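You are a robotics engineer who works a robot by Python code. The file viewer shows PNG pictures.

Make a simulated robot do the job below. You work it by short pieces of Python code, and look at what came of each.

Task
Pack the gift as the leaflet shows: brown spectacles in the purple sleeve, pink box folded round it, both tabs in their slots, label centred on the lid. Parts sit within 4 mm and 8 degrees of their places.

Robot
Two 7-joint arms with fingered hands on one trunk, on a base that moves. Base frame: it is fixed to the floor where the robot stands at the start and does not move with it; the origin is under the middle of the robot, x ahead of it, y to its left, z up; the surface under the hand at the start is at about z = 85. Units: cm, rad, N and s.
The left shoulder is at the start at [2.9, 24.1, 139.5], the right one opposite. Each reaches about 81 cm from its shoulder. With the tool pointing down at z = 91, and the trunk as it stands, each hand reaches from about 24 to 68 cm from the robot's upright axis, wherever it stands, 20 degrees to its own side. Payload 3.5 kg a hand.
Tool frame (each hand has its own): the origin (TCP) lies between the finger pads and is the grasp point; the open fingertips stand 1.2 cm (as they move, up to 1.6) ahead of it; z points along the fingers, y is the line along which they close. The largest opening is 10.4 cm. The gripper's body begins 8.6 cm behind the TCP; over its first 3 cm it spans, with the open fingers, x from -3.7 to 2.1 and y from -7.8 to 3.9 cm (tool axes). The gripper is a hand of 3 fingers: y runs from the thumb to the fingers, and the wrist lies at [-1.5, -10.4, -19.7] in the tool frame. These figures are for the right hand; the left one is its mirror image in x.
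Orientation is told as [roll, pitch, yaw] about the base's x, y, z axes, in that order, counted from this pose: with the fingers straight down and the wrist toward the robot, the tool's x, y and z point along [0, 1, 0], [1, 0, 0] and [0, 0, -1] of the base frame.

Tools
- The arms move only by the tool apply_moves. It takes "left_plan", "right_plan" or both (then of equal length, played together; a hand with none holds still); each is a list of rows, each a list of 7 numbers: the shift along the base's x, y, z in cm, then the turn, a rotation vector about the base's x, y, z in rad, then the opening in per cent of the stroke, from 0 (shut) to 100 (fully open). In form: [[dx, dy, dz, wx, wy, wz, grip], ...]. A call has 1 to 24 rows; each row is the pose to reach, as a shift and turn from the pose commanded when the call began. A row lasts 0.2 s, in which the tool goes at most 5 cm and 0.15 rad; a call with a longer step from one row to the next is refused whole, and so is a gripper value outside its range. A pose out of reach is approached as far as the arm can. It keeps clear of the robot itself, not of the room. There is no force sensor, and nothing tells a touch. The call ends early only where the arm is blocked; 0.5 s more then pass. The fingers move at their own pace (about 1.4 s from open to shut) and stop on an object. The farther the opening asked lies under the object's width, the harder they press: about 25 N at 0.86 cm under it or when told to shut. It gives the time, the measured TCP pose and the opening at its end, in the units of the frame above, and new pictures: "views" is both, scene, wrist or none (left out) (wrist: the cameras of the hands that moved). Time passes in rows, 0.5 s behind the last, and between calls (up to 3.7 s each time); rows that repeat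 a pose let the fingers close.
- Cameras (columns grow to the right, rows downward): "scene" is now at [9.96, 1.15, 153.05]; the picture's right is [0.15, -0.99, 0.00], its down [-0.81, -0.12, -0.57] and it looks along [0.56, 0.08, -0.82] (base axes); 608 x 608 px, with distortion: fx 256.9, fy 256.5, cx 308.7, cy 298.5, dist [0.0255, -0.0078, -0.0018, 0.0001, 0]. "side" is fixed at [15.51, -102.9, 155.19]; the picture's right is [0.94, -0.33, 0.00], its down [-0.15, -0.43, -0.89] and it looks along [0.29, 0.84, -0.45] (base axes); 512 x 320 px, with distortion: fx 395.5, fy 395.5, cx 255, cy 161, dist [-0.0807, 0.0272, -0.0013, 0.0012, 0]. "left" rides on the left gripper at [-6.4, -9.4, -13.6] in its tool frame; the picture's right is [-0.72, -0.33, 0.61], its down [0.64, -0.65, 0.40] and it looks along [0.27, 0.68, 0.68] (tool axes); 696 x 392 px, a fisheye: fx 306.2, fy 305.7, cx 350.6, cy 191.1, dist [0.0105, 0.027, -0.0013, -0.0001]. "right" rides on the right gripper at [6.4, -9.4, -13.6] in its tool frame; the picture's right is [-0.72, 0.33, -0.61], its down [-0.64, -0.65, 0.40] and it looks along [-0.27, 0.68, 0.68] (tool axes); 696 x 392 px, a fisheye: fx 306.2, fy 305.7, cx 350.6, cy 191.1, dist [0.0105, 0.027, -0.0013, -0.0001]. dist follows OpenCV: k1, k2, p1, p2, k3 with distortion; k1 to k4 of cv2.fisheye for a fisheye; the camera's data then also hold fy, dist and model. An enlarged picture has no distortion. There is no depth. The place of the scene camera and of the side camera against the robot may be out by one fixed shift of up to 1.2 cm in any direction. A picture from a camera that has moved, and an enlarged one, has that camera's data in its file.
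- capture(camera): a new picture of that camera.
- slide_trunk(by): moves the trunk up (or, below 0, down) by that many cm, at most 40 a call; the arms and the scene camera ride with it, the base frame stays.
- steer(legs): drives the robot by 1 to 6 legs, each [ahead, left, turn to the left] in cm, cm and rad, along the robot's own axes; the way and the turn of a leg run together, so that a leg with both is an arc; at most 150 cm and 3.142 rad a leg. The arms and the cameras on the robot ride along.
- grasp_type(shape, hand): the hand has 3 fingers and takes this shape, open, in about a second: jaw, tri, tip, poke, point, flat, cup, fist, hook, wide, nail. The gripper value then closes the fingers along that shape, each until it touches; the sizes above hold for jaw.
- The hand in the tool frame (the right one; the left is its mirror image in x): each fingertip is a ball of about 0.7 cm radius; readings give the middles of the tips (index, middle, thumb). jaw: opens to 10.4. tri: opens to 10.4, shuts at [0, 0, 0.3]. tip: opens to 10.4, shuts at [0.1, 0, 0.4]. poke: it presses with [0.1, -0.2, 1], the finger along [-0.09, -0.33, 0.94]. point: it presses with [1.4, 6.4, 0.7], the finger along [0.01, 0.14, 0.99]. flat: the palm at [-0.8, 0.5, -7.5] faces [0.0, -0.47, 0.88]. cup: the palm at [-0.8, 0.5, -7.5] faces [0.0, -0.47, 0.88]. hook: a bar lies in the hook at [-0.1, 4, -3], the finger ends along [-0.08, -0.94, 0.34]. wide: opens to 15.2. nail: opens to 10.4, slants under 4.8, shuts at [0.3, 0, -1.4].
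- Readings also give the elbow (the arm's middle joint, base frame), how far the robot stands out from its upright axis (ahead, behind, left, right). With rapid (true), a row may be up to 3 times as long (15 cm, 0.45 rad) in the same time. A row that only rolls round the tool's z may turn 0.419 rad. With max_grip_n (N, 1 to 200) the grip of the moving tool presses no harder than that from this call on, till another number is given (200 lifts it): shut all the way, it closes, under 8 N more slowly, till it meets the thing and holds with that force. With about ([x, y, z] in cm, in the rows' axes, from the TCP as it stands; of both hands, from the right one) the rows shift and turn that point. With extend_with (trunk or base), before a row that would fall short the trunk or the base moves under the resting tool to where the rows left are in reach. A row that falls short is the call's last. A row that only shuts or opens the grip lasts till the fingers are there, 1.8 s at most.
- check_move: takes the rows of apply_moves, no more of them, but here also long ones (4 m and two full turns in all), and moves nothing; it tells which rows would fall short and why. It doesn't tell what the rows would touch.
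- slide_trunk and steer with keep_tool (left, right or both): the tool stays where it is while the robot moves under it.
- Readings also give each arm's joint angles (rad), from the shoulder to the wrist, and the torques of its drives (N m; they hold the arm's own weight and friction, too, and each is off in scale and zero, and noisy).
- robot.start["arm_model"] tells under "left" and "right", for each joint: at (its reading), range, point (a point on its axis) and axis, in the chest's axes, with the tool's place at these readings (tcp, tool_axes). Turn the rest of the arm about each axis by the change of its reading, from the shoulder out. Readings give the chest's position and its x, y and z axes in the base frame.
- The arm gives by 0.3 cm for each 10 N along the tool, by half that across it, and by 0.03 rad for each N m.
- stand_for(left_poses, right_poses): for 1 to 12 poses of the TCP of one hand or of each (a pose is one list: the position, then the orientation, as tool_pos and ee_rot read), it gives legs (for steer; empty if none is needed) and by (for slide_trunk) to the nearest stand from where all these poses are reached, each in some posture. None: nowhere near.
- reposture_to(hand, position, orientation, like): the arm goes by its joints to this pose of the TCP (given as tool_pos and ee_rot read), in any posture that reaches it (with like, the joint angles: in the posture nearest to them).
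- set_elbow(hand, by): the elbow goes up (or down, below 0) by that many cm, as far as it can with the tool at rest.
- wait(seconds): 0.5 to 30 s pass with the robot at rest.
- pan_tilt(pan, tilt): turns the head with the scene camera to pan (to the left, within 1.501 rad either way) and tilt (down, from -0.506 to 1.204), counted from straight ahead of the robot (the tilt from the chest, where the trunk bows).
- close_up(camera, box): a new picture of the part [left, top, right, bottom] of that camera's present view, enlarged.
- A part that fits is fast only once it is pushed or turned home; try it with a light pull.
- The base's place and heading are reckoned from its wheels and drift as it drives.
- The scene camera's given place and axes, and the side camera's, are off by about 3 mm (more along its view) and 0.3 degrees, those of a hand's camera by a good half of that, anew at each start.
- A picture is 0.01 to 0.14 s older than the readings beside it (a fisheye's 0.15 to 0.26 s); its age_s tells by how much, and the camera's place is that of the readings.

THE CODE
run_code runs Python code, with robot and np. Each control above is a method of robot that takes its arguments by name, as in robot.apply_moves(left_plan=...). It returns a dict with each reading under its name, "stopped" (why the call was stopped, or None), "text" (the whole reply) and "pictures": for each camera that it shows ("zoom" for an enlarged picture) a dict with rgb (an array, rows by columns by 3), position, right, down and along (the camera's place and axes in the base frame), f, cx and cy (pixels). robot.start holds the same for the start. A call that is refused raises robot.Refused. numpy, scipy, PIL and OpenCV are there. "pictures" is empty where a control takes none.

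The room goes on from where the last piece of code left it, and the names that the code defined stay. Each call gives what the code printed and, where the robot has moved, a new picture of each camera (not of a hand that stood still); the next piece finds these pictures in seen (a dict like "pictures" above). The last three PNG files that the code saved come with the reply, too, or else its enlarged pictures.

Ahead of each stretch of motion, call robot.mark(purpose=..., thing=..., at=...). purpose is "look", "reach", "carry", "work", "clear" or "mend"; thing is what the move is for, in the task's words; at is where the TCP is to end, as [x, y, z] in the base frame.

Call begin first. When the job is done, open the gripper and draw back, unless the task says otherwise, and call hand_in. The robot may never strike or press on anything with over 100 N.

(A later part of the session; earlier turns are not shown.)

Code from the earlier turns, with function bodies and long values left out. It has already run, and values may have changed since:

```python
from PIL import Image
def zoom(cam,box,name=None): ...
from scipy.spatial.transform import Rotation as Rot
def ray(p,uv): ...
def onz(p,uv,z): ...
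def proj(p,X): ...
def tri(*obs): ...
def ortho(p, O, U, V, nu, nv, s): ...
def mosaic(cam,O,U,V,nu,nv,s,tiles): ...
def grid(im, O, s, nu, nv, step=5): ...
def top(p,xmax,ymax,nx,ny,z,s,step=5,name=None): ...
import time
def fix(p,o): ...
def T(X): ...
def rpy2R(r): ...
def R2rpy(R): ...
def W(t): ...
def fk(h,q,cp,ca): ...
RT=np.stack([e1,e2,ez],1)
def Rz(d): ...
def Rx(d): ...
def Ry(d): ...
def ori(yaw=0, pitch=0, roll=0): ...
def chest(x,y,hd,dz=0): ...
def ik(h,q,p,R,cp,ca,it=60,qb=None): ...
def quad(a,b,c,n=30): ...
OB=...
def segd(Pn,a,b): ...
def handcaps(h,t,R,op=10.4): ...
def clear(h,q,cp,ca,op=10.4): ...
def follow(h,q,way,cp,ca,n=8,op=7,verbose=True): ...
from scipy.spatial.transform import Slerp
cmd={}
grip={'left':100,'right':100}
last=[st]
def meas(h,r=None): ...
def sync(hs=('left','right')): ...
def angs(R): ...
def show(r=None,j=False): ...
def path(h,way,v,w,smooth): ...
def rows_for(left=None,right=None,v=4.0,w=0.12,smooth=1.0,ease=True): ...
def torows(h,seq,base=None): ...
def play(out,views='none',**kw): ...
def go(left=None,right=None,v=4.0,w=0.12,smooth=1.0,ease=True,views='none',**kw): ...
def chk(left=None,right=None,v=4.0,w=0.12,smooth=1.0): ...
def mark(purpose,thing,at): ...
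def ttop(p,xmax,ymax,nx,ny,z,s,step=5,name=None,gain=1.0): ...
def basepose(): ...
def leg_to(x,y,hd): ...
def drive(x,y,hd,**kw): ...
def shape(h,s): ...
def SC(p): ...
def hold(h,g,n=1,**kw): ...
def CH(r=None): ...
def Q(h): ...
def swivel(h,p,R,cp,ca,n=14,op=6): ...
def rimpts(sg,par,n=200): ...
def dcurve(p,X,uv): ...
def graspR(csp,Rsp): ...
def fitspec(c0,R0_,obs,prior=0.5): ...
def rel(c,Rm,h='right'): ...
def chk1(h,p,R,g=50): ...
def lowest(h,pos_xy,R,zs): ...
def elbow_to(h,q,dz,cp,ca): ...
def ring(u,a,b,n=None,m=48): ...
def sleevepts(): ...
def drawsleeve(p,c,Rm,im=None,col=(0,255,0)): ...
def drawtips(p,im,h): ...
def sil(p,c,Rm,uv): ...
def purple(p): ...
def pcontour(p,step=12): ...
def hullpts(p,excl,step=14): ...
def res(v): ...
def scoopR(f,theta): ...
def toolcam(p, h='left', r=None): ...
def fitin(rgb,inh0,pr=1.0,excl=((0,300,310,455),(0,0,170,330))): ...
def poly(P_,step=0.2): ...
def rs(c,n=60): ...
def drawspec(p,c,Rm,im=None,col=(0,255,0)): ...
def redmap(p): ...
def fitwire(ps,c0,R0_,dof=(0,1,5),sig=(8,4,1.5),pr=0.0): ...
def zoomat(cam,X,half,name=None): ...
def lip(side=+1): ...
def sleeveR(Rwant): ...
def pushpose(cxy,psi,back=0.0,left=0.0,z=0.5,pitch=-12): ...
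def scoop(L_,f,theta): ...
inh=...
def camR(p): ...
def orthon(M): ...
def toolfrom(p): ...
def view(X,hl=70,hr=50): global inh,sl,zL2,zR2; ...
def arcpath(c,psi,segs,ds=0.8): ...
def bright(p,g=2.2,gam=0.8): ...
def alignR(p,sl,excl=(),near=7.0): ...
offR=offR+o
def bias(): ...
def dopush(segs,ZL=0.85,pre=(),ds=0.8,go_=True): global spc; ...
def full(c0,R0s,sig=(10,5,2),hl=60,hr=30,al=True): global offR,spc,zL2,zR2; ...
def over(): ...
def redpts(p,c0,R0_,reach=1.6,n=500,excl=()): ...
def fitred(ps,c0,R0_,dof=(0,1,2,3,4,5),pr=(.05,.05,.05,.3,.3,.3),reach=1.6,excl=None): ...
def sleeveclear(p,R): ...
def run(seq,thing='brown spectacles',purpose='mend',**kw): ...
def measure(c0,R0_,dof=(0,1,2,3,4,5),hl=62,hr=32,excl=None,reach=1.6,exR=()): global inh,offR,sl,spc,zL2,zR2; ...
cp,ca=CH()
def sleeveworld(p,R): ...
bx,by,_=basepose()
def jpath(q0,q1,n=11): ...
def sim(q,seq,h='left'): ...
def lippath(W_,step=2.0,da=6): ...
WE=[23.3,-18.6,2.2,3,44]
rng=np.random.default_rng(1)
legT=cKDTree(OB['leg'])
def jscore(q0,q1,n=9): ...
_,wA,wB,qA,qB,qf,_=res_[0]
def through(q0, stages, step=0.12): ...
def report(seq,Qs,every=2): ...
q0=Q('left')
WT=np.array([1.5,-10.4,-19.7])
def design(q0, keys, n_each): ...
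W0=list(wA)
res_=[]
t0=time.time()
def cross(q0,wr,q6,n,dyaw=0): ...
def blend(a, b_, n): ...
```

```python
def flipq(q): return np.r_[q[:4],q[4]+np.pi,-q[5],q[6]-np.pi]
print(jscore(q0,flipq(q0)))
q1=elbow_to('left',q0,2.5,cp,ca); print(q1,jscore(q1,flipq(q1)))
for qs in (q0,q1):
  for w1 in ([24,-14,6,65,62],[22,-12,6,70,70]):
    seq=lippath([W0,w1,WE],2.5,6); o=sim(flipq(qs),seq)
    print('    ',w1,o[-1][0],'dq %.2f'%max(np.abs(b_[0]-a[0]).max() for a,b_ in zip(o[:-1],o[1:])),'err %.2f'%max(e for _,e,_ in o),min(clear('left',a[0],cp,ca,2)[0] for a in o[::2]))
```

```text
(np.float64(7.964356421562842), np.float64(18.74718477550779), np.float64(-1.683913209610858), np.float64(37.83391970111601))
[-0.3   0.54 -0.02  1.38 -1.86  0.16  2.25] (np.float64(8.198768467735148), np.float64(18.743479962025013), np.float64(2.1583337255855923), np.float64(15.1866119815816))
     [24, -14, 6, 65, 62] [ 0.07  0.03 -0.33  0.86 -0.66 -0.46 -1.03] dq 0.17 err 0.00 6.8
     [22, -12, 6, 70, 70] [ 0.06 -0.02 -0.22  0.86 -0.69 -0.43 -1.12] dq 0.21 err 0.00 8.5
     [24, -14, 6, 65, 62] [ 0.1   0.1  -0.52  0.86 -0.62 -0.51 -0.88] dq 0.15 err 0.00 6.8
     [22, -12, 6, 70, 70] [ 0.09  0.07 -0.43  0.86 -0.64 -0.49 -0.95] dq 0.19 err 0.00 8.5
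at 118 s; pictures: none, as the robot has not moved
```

```python
mark('mend','brown spectacles',cmd['left'][0])
r=robot.set_elbow(hand='left',by=3); last[0]=r; show(j=True)
q1=Q('left'); js=jscore(q1,flipq(q1)); print(js)
if js[0]>5 and js[2]>1.5:
    p_,R_=meas('left')
    try:
        r=robot.reposture_to(hand='left',position=[float(k) for k in W(p_)],orientation=[float(k) for k in R2rpy(RT@R_)],like=[float(k) for k in flipq(q1)]); last[0]=r; sync(['left']); show(j=True)
    except robot.Refused as e: print('refused',e)
```

```text
t 119.0 stopped None base [-19.16 -13.07] -63.7 chest z 90.51
  left [ 28.52 -15.58  24.29] [-71.33  -8.94   2.06] w 1.6 err [ 0.07 -0.17 -0.04] 0.005 elb [17.99  2.28 69.76]
     q [-0.3   0.55 -0.03  1.39 -1.87  0.15  2.28] tq [-4.6   5.24  2.29  2.44  0.16 -0.22 -0.04] tips [[-0.09, 1.33, 0.4], [1.04, 1.34, 0.53], [-0.37, -1.94, 0.28]]
  right [  6.84 -47.84  28.06] [24.99 18.05 10.03] w 7.24 err [ 0.01  0.06 -0.05] 0.001 elb [-23.88 -51.06  62.42]
     q [ 0.9  -0.01 -1.12  0.65  1.85 -0.76 -1.76] tq [ 7.31 -3.19  1.5   3.68  0.44 -0.27  0.03] tips [[0.64, 4.33, 0.39], [-1.13, 4.3, 0.41], [0.0, -4.4, 0.27]]
(np.float64(8.360570183994879), np.float64(18.769853793566412), np.float64(2.4117072096933745), np.float64(14.332797169874958))
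refused it found no way there; nothing moved
at 119 s; pictures: scene, side
```

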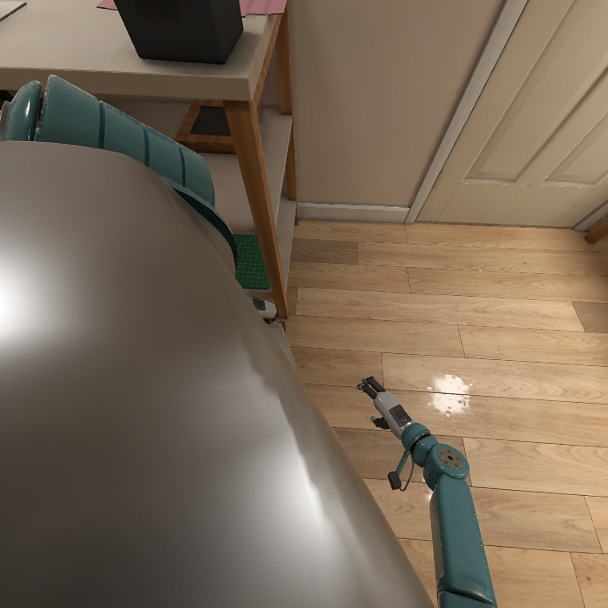

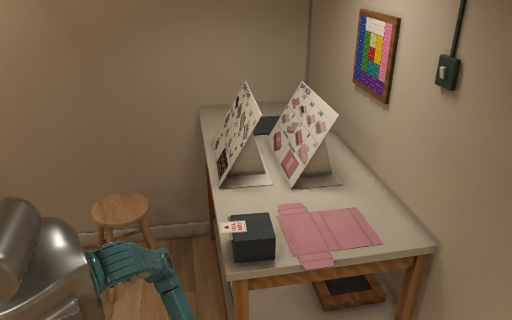

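```python
zL=zoom('left',[280,130,520,370]); inh=fitin(zL['rgb'],inh)
q=dict(zL); q['rgb']=bright(zL,1.6); Image.fromarray(drawtips(q,q['rgb'].copy(),'left')).save('a.png')
z3_=fix(zoomat('right',meas('left')[0],30),offR); Image.fromarray(bright(z3_,2.4)).save('b.png')
```

```text
mouth [ 0.05 -0.64 15.97] closed end [ 0.03 -0.22 -1.57] rot [ 1.36  0.15 -7.13] res 0.46
at 119 s; pictures: a.png, b.png
```

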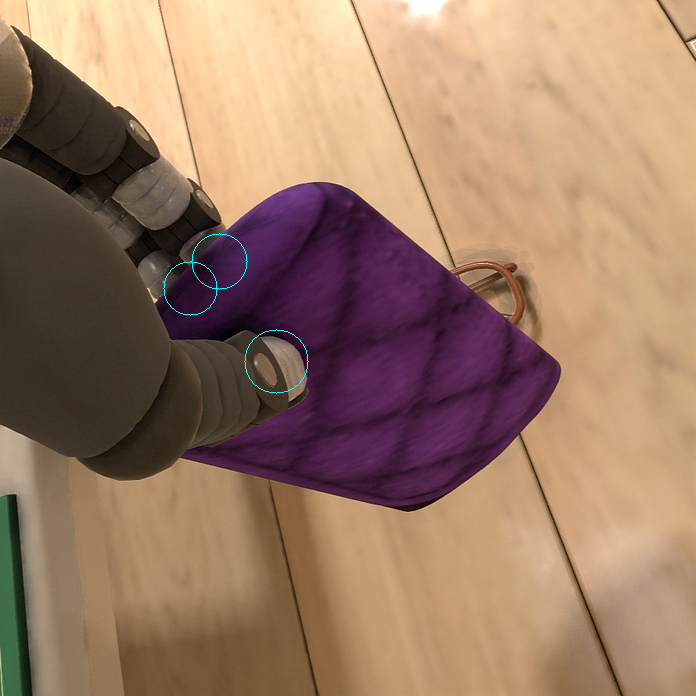

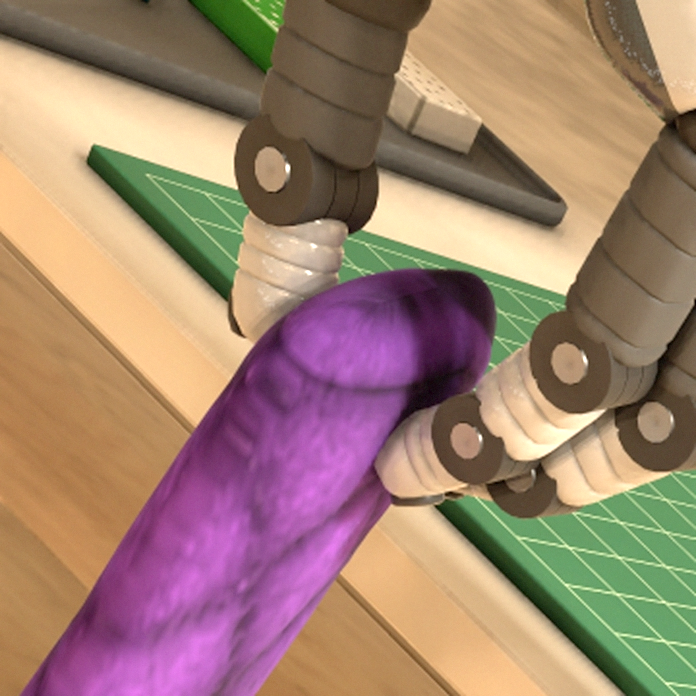

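```python
q0=Q('left'); cp,ca=CH(); res_=[]; t0=time.time()
def nsteps(a,b_,v=2.5,w=0.11): return int(np.ceil(max(np.linalg.norm(a[0]-b_[0])/v,np.linalg.norm((a[0]+a[1]@lip(1))-(b_[0]+b_[1]@lip(1)))/v,np.linalg.norm(Rot.from_matrix(a[1]@b_[1].T).as_rotvec())/w,1)))
fin=scoop(WE[:3],WE[3],WE[4])
while time.time()-t0<60:
    wr=(rng.uniform(8,18),rng.uniform(-16,-6),rng.uniform(42,48)); q6=rng.uniform(-0.6,-0.3)
    s1,Q1=cross(q0,wr,q6,7)
    for k in range(5):
        w1=[rng.uniform(18,30),rng.uniform(-18,0),rng.uniform(10,22),rng.uniform(20,80),rng.uniform(18,42)]; m=scoop(w1[:3],w1[3],w1[4])
        s2=blend(s1[-1],m,nsteps(s1[-1],m))+blend(m,fin,nsteps(m,fin)); o=sim(Q1[-1],s2); qf=o[-1][0]
        Qs=Q1+[a[0] for a in o]; dq=max(np.abs(b_-a).max() for a,b_ in zip(Qs[:-1],Qs[1:])); m6=min(-a[0][5] for a in o)
        Xs=[sleeveworld(*a) for a in s1+s2]; lg=min(legT.query(X)[0].min() for X in Xs); bs=min(np.hypot(X[:,0]-bx,X[:,1]-by).min()-24 for X in Xs)
        res_.append((abs(qf[4])+min(5,5*max(e for _,e,_ in o))+2*dq+0.03*len(Qs)-3*min(m6,0.35)+max(0,6-lg)+max(0,5-bs),wr,q6,w1,qf,dq,m6,lg,bs,s1+s2,Qs))
res_.sort(key=lambda a:a[0]); print(len(res_),sum(a[4][5]<0 for a in res_))
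for a in res_[:8]: print('%.2f'%a[0],np.array(a[1]),'%.2f'%a[2],np.array(a[3]),a[4],np.array(a[5:9]),len(a[9]))
```

```text
215 106
0.99 [  8.51 -10.    47.8 ] -0.41 [22.91 -9.17 18.12 58.88 29.26] [ 0.33  0.29 -1.16  0.9  -0.11 -0.73 -0.8 ] [0.33 0.31 7.08 5.99] 38
1.07 [  8.51 -10.    47.8 ] -0.41 [ 22.44 -10.28  19.1   58.45  39.81] [ 0.36  0.3  -1.22  0.9  -0.09 -0.73 -0.76] [0.33 0.27 7.08 6.41] 37
1.22 [ 8.53 -9.2  43.26] -0.55 [29.2  -7.3  20.83 38.47 31.75] [ 0.26  0.25 -0.96  0.9  -0.19 -0.71 -0.93] [0.32 0.27 7.91 7.18] 40
1.24 [ 9.02 -7.51 42.88] -0.59 [28.55 -8.04 20.59 39.22 22.01] [ 0.2   0.2  -0.77  0.9  -0.26 -0.69 -1.06] [0.33 0.29 8.41 7.14] 39
1.26 [  8.74 -14.8   44.05] -0.46 [ 25.87 -17.21  17.58  26.88  31.59] [ 0.26  0.25 -0.96  0.9  -0.19 -0.71 -0.93] [0.25 0.34 5.64 7.13] 40
1.27 [ 8.53 -9.2  43.26] -0.55 [ 29.99 -14.05  17.6   68.96  28.83] [ 0.31  0.28 -1.09  0.9  -0.14 -0.72 -0.84] [0.44 0.3  6.42 7.18] 38
1.29 [ 8.53 -9.2  43.26] -0.55 [ 19.75 -15.18  19.22  53.77  30.57] [ 0.25  0.24 -0.93  0.9  -0.2  -0.71 -0.95] [0.34 0.34 7.91 4.71] 37
1.30 [  8.74 -14.8   44.05] -0.46 [27.49 -7.53 11.89 64.53 27.62] [ 0.35  0.29 -1.19  0.9  -0.1  -0.73 -0.78] [0.34 0.34 5.64 7.13] 39
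at 119 s; pictures: none, as the robot has not moved
```

```python
import inspect,time
rows=res_[0][9]; qs=res_[0][10]
for i,(a,q_) in enumerate(zip(rows,qs)):
    p,R=a[0],a[1]
    print(i,np.round(p,1),'lip',np.round(p+R@lip(1),1),'wrist',np.round(p+R@np.array([1.5,-10.4,-19.7]),1),np.round(q_,2))
show(j=True)
c=robot.check_move(left_plan=torows('left',[a+(0,) for a in rows[:24]])); print(c['text'])
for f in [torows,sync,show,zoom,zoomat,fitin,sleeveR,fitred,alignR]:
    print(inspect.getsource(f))
r=robot.capture(camera='left'); Image.fromarray(r['pictures']['left']['rgb']).save('a.png')
r=robot.capture(camera='right'); Image.fromarray(r['pictures']['right']['rgb']).save('b.png')
r=robot.capture(camera='side'); Image.fromarray(r['pictures']['side']['rgb']).save('c.png')
```

```text
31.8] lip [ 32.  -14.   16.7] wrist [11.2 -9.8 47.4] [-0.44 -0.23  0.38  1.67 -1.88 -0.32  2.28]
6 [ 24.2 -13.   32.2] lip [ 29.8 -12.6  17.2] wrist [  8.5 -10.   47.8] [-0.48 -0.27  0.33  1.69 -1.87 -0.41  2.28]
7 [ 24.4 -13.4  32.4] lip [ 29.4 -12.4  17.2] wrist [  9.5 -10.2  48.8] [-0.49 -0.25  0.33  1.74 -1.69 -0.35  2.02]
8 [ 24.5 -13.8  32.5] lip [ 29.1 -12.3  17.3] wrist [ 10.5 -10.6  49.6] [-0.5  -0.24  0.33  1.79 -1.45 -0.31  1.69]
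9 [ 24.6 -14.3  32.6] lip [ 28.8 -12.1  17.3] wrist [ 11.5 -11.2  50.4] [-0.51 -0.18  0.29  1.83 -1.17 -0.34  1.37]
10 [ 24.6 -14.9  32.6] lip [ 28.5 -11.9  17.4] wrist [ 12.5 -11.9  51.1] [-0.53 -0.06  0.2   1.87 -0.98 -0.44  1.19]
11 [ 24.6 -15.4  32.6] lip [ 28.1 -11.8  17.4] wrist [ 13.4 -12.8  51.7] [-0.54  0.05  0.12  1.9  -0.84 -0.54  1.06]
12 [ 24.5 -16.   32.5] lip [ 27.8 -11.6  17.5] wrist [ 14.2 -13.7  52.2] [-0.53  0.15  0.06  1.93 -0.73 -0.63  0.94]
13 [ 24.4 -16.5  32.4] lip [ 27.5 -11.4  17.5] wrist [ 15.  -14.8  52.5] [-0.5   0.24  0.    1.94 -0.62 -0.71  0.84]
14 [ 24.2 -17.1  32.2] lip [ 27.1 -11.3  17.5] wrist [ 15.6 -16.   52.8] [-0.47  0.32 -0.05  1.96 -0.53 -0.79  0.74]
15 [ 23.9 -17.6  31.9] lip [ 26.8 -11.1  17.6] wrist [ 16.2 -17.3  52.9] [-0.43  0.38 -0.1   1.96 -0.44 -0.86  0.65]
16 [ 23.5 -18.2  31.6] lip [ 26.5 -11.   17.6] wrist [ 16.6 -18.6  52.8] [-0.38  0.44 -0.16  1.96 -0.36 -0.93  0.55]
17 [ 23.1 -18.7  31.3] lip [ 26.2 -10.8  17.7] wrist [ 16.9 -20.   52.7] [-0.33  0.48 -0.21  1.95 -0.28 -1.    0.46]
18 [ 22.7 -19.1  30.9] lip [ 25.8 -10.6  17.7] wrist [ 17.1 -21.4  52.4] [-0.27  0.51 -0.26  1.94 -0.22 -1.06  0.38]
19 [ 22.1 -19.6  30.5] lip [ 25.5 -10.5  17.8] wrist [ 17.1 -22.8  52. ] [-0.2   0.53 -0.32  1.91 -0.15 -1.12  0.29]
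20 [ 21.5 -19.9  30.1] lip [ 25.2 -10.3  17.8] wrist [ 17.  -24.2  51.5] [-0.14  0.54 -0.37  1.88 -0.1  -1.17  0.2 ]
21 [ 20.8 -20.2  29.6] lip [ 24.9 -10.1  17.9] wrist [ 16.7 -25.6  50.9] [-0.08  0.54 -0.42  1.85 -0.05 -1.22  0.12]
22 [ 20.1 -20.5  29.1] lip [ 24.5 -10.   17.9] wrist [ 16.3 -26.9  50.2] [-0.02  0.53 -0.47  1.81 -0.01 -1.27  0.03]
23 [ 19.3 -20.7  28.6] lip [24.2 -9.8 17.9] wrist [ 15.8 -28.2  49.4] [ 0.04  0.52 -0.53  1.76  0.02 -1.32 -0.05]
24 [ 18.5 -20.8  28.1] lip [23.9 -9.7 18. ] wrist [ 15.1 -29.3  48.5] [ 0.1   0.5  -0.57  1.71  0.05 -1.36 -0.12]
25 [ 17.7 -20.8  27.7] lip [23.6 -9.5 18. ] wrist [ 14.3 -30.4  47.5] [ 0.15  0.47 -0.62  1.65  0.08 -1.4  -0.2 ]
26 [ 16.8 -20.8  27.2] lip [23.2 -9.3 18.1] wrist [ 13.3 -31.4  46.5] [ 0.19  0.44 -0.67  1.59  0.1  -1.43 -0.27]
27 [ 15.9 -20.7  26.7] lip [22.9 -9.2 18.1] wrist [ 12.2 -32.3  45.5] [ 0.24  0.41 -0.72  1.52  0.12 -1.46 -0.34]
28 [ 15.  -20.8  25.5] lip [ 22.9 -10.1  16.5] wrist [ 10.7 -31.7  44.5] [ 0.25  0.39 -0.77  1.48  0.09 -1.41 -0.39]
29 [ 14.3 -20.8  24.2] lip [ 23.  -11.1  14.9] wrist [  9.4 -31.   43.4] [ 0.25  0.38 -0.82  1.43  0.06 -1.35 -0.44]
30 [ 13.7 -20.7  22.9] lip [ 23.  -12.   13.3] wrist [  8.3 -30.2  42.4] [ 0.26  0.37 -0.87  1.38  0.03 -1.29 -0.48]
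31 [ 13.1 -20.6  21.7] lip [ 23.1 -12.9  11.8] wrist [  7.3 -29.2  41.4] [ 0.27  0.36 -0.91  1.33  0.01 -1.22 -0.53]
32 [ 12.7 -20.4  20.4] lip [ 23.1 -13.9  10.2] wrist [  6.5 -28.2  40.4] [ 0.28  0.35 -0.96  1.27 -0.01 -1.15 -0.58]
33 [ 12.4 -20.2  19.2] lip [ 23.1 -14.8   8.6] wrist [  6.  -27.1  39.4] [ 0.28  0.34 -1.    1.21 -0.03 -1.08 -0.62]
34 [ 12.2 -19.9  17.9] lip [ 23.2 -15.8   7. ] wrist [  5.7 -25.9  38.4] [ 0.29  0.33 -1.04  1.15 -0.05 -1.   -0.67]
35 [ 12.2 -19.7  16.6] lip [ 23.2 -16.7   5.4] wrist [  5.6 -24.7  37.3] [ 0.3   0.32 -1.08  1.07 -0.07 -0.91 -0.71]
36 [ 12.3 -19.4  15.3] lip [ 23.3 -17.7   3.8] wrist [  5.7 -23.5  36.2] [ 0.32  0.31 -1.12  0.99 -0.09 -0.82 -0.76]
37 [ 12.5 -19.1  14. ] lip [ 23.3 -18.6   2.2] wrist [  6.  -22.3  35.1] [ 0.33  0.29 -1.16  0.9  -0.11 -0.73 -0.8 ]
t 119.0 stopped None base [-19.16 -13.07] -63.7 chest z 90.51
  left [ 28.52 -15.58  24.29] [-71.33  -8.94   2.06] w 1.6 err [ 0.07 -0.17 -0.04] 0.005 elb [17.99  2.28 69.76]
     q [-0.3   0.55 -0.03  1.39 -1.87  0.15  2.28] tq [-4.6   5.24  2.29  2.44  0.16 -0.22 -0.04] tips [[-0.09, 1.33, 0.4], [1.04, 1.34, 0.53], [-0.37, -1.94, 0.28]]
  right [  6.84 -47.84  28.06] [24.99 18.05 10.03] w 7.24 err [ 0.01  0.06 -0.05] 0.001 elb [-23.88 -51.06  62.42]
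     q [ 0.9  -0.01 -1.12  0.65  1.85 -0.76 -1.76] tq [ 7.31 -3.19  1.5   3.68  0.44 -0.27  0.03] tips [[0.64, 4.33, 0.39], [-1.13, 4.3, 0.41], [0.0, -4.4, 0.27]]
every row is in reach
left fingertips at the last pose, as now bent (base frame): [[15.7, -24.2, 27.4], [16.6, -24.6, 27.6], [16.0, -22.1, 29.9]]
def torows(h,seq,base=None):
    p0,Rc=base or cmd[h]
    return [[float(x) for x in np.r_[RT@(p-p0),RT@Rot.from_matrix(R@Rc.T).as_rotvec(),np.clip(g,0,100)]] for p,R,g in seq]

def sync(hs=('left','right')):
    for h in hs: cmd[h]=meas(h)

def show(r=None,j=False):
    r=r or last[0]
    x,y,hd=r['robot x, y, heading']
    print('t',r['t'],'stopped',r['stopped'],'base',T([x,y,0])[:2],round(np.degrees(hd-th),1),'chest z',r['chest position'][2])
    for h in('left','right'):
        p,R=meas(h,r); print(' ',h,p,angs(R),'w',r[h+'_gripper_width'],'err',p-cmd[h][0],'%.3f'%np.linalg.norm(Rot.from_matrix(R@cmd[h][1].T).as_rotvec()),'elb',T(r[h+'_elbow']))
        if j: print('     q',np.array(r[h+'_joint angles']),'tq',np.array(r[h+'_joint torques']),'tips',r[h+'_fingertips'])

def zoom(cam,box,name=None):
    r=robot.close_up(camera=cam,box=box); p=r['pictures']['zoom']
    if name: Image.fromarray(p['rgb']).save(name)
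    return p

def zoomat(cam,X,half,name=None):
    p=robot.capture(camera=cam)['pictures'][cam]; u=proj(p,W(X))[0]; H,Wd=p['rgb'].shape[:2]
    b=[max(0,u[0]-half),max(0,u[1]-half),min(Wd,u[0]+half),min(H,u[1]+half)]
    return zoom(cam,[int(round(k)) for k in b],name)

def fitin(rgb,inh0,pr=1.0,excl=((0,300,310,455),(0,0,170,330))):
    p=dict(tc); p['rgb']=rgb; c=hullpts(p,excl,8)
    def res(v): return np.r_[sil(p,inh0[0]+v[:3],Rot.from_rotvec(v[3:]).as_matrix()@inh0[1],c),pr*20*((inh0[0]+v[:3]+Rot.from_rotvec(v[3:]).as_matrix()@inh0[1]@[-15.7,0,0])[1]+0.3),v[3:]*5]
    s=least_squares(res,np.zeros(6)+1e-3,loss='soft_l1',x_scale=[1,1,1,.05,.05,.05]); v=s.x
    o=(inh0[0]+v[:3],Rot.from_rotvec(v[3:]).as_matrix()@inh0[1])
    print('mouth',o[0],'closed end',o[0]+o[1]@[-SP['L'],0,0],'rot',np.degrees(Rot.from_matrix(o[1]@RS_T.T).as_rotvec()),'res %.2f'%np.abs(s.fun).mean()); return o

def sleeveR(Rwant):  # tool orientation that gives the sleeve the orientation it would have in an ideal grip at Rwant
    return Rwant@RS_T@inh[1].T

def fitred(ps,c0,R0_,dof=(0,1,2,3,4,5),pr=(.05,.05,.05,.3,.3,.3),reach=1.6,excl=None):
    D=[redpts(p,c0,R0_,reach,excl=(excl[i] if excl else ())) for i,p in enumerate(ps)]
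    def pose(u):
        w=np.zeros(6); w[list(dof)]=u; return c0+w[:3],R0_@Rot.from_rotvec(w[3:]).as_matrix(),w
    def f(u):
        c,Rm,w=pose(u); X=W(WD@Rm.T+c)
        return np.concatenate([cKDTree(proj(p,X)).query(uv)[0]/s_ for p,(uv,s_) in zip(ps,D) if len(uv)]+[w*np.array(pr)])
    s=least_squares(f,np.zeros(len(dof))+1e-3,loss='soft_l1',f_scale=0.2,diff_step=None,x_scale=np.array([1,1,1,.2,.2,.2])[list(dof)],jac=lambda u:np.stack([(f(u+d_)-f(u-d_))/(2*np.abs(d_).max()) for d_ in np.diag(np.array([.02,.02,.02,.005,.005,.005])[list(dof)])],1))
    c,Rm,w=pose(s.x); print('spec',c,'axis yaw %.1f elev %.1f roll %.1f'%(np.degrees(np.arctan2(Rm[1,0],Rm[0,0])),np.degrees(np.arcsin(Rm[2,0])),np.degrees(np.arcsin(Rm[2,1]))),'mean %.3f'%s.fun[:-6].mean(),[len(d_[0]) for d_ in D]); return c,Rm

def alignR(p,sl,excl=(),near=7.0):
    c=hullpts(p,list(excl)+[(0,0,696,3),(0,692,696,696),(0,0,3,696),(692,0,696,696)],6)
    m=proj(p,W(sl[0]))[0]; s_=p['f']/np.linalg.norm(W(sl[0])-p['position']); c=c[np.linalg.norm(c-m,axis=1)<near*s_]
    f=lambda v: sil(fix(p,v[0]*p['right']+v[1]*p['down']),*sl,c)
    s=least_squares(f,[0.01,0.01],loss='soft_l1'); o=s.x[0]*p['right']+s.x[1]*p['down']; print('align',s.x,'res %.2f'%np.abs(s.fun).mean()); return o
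at 119 s; pictures: scene, side, a.png, b.png, c.png
```

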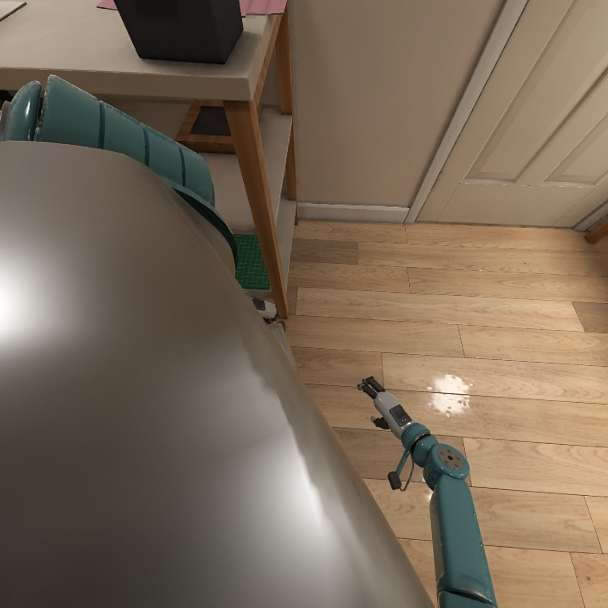

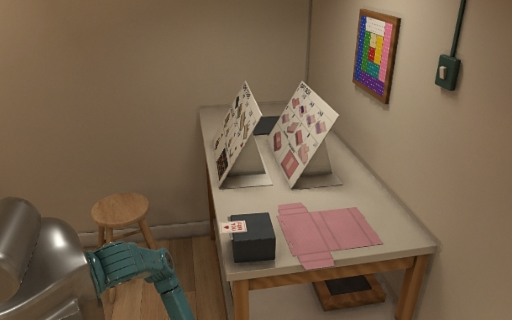

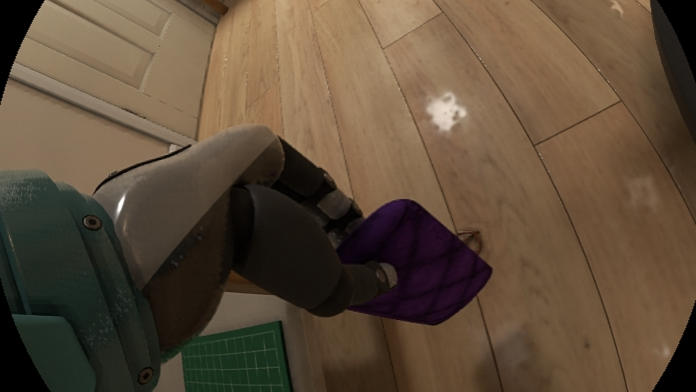

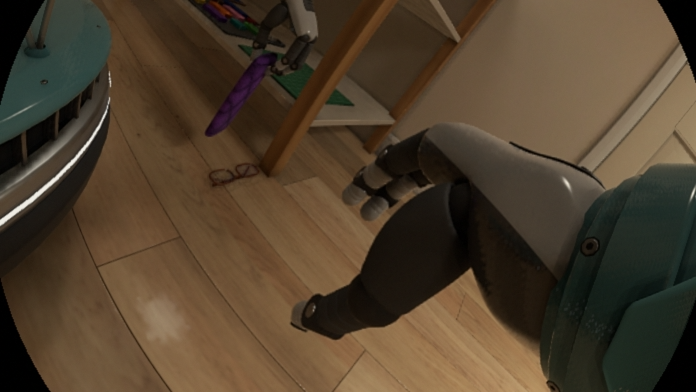

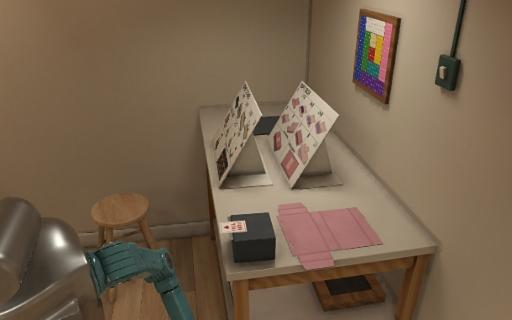

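```python
for i,(a,q_) in enumerate(zip(rows[:8],qs)):
    p,R=a[0],a[1]
    print(i,np.round(p,1),'lip',np.round(p+R@lip(1),1),'wrist',np.round(p+R@np.array([1.5,-10.4,-19.7]),1),np.round(q_,2),angs(R))
print(cmd['left'][0]+cmd['left'][1]@lip(1))
```

```text
0 [ 27.6 -17.3  25.4] lip [ 28.2 -16.7   9.4] wrist [24.4 -8.6 45.7] [-0.35  0.46  0.02  1.46 -1.9   0.07  2.31] [-65.18  -3.12   2.26]
1 [ 27.5 -18.6  26.8] lip [ 29.  -19.2  10.9] wrist [21.7 -8.8 46. ] [-0.38  0.33  0.11  1.52 -1.92 -0.01  2.33] [-55.93   2.9    2.41]
2 [ 28.  -18.8  28.3] lip [ 30.6 -20.2  12.6] wrist [19.1 -9.1 46.4] [-0.4   0.17  0.21  1.57 -1.93 -0.08  2.33] [-44.66   8.36   2.43]
3 [ 28.3 -17.6  29.8] lip [ 32.2 -19.1  14.3] wrist [16.4 -9.3 46.7] [-0.41  0.    0.3   1.61 -1.92 -0.15  2.31] [-32.48  12.86   2.46]
4 [ 28.  -15.7  31. ] lip [ 32.9 -16.6  15.8] wrist [13.8 -9.5 47.1] [-0.41 -0.14  0.36  1.65 -1.9  -0.24  2.3 ] [-21.57  15.98   2.79]
5 [ 26.5 -13.8  31.8] lip [ 32.  -14.   16.7] wrist [11.2 -9.8 47.4] [-0.44 -0.23  0.38  1.67 -1.88 -0.32  2.28] [-13.86  17.66   3.57]
6 [ 24.2 -13.   32.2] lip [ 29.8 -12.6  17.2] wrist [  8.5 -10.   47.8] [-0.48 -0.27  0.33  1.69 -1.87 -0.41  2.28] [-11.01  17.88   4.52]
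7 [ 24.4 -13.4  32.4] lip [ 29.4 -12.4  17.2] wrist [  9.5 -10.2  48.8] [-0.49 -0.25  0.33  1.74 -1.69 -0.35  2.02] [-16.48  14.92   7.79]
[ 28.49 -13.28   8.46]
at 119 s; pictures: none, as the robot has not moved
```

```python
def subdiv(seq,h='left',ds=3.0,da=0.12,g=None):
    out=[]; p0,R0_=cmd[h]; g=grip[h] if g is None else g
    for a in seq:
        p,R=np.array(a[0],float),a[1]; rv=Rot.from_matrix(R@R0_.T).as_rotvec(); n=int(np.ceil(max(np.linalg.norm(p-p0)/ds,np.linalg.norm(rv)/da,1e-6)))
        for k in range(1,n+1): out.append((p0+(p-p0)*k/n,Rot.from_rotvec(rv*k/n).as_matrix()@R0_,a[2] if len(a)>2 else g))
        p0,R0_=p,R
    return out
s1=subdiv(rows[:11],g=0); print(len(s1))
run(s1,max_grip_n=15)
print(qs[10])
```

```text
17
t 123.6 stopped None base [-19.16 -13.07] -63.7 chest z 90.72
  left [ 24.63 -14.95  32.61] [-31.51   4.35  15.64] w 1.66 err [ 0.   -0.1  -0.02] 0.003 elb [ 6.52  5.08 72.16]
     q [-0.55  0.24 -0.05  1.86 -1.02 -0.72  1.5 ] tq [-5.87  1.9   1.49  3.26 -0.31 -0.07  0.04] tips [[-0.64, 1.17, 0.37], [0.98, 1.36, 0.41], [-0.02, -2.01, 0.3]]
  right [  6.84 -47.84  28.06] [24.99 18.05 10.03] w 7.24 err [ 0.01  0.06 -0.05] 0.001 elb [-23.58 -50.88  62.86]
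     q [ 0.91 -0.02 -1.11  0.61  1.86 -0.76 -1.78] tq [ 7.48 -3.56  1.58  3.36  0.46 -0.3   0.02] tips [[0.64, 4.33, 0.39], [-1.13, 4.3, 0.41], [0.0, -4.4, 0.27]]
[-0.53 -0.06  0.2   1.87 -0.98 -0.44  1.19]
at 124 s; pictures: scene, left, side
```

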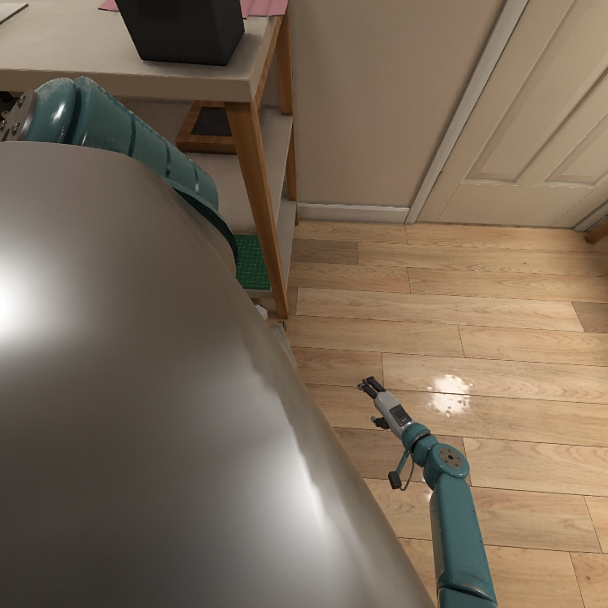

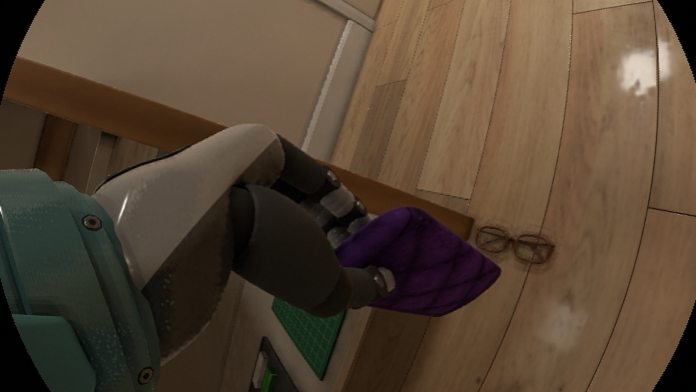

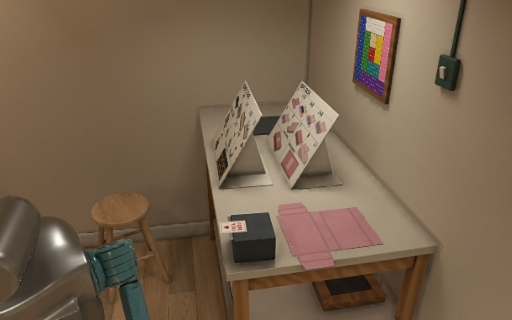

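```python
zL=zoom('left',[280,130,520,370],'a.png'); inh=fitin(zL['rgb'],inh)
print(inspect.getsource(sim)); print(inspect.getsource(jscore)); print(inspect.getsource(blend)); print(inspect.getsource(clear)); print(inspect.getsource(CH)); print(WE); print(OB)
q=dict(zL); pp,RR=toolfrom(zL); sl=(pp+RR@inh[0],RR@inh[1]); q['rgb']=bright(zL,1.7); Image.fromarray(drawsleeve(q,*sl)).save('a.png')
```

```text
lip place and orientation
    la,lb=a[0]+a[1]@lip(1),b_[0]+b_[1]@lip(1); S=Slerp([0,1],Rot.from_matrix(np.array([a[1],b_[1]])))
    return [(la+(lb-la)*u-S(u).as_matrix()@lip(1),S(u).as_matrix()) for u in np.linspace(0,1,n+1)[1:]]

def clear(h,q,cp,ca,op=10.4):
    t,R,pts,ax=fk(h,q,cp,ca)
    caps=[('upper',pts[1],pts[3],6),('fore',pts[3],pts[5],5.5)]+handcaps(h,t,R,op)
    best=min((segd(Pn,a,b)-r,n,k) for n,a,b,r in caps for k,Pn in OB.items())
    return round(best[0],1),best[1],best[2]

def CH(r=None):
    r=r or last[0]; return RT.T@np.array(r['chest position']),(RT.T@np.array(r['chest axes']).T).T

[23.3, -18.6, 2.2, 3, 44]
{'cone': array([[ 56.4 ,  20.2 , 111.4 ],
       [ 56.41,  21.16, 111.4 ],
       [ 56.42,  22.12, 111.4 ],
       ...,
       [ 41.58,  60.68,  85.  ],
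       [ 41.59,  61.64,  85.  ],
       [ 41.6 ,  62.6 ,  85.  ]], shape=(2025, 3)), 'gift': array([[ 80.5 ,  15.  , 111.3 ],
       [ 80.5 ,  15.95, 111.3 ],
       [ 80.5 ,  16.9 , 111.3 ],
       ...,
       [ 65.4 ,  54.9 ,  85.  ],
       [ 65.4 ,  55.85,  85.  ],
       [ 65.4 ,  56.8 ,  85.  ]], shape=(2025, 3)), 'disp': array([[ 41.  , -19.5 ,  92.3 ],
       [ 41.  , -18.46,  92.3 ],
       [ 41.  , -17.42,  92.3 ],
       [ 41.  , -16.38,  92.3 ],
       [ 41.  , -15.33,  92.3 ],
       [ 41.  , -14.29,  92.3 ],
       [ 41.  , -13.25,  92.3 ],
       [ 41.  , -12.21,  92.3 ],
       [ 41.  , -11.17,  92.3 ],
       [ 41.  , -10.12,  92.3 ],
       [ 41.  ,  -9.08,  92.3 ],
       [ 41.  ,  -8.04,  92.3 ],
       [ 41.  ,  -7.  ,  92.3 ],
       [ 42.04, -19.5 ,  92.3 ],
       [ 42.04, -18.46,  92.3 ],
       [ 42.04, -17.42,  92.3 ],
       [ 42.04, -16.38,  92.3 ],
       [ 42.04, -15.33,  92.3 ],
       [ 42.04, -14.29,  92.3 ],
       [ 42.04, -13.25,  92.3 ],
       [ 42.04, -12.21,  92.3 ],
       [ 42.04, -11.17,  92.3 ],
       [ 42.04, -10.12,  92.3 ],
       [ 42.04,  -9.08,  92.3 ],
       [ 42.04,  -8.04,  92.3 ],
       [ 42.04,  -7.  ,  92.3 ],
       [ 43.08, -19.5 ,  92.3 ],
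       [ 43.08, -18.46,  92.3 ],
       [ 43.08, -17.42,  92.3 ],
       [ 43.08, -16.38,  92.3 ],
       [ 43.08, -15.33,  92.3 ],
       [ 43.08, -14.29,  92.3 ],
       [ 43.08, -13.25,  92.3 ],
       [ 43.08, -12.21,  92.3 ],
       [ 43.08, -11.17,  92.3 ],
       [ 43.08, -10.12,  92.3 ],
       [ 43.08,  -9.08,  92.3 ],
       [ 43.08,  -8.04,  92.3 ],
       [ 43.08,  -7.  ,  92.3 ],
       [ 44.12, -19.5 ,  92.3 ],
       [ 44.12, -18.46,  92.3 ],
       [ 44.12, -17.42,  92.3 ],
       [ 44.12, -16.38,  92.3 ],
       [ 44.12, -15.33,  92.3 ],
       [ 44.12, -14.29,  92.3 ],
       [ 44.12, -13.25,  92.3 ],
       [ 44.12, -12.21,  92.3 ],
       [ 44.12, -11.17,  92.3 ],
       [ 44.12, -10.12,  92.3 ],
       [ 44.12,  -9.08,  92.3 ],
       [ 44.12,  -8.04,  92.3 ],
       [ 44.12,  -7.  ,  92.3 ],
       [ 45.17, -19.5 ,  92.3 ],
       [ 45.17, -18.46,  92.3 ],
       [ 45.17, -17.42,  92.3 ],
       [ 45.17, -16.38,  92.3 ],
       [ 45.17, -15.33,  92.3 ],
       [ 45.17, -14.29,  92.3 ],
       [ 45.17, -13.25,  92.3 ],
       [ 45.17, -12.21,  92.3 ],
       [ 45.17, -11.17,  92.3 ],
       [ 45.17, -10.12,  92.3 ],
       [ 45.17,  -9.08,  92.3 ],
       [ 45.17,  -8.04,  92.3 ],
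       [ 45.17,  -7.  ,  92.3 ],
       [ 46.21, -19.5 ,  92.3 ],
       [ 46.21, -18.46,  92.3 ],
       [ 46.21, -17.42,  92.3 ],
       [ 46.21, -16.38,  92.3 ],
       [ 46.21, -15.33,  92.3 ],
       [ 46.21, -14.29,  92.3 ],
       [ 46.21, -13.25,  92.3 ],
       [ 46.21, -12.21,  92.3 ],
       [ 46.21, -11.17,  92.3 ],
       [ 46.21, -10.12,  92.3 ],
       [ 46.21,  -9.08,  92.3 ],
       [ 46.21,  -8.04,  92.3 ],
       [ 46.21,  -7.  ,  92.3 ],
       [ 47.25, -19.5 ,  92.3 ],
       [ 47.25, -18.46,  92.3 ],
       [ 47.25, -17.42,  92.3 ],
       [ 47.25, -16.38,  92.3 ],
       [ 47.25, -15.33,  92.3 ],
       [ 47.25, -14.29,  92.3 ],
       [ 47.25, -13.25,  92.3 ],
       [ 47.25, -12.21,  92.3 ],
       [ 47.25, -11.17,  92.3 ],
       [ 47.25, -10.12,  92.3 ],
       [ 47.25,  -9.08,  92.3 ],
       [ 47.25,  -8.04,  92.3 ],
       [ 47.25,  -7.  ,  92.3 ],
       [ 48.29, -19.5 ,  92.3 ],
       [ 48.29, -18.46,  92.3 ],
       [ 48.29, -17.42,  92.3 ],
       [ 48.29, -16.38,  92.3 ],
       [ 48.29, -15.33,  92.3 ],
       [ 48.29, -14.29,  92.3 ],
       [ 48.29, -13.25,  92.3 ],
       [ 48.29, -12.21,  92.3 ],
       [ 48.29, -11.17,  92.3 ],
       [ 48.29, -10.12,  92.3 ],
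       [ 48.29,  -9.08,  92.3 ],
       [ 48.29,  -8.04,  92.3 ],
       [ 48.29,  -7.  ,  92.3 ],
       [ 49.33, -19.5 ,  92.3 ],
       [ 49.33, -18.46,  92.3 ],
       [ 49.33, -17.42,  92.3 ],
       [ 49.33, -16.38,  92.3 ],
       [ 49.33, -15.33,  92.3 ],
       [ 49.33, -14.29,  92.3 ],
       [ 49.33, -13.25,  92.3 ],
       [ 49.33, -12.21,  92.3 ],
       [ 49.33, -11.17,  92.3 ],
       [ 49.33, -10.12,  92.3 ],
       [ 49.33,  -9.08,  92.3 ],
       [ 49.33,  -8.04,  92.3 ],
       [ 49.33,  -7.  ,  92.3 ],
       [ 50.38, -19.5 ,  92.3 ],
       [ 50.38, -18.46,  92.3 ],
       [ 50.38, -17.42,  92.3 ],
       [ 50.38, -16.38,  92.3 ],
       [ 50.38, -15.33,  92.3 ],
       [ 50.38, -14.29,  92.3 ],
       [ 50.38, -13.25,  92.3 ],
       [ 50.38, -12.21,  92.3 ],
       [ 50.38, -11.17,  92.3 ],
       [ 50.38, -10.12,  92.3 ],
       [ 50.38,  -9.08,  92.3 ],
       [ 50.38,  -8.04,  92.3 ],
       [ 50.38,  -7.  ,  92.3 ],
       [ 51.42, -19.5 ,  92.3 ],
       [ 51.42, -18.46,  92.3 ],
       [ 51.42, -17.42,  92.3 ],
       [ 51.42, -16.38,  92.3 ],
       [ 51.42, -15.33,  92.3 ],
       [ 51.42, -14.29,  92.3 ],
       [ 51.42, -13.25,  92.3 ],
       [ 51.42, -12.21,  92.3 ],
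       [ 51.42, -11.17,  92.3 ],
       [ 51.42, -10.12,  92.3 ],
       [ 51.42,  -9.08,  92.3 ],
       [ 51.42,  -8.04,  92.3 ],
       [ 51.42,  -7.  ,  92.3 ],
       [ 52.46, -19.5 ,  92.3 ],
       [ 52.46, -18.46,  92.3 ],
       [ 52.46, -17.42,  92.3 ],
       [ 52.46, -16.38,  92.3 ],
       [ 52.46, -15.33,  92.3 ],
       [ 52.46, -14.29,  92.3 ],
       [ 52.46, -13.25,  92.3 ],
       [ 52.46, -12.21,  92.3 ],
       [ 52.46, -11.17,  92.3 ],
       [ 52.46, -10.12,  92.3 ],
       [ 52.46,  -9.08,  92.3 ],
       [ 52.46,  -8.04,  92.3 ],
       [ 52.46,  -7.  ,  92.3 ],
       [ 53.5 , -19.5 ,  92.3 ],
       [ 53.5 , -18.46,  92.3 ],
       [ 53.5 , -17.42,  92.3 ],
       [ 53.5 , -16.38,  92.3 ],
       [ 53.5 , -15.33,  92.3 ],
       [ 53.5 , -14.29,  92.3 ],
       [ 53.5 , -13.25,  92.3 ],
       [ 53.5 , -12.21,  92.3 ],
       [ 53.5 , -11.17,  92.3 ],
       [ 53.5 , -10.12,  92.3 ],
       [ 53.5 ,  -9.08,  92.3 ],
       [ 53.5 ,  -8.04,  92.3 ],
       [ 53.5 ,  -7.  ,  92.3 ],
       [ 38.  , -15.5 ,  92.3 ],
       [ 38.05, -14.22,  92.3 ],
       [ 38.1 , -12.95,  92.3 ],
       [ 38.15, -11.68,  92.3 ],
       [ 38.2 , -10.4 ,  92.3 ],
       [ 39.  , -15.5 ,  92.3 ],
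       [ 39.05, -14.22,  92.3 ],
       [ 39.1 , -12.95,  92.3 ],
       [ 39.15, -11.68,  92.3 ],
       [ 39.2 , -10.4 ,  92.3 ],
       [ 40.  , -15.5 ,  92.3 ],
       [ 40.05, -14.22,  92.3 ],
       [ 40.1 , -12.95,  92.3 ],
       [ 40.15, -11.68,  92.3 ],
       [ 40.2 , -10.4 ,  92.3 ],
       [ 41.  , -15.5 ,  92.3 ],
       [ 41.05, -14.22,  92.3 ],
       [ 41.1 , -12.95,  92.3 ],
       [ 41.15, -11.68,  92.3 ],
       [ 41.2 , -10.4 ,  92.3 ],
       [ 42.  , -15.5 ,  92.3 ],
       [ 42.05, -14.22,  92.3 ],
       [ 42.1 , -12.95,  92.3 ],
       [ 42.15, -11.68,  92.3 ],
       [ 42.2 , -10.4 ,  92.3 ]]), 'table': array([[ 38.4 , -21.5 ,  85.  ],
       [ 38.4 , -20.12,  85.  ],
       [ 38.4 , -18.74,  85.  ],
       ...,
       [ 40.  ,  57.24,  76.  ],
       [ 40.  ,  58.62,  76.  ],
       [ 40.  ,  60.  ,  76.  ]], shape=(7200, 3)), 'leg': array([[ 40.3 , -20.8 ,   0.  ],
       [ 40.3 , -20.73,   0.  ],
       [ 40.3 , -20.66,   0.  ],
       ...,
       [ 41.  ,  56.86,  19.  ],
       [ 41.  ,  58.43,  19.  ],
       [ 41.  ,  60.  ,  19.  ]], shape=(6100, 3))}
at 124 s; pictures: a.png
```

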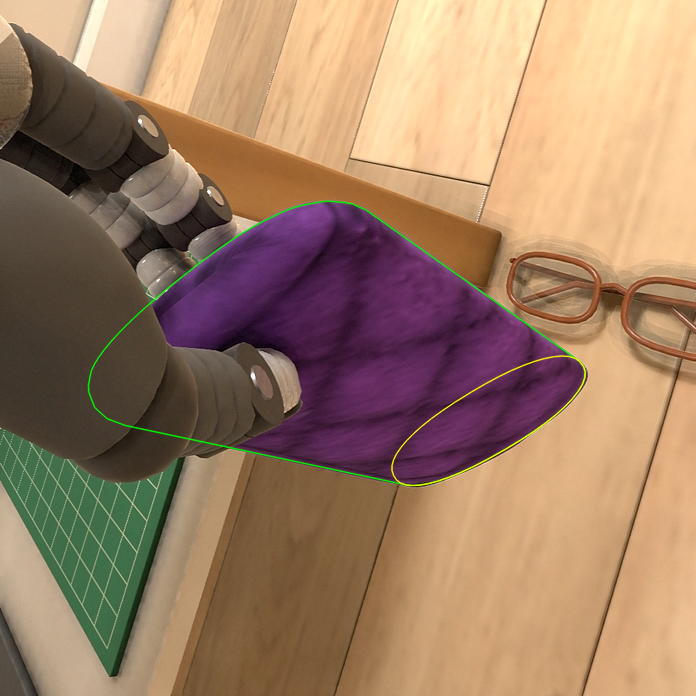

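```python
inh=fitin(zL['rgb'],inh)
```

```text
mouth [-0.61 -0.64 15.86] closed end [ 0.04 -0.39 -1.67] rot [ 0.76 -2.15  3.23] res 0.53
at 124 s; pictures: none, as the robot has not moved
```

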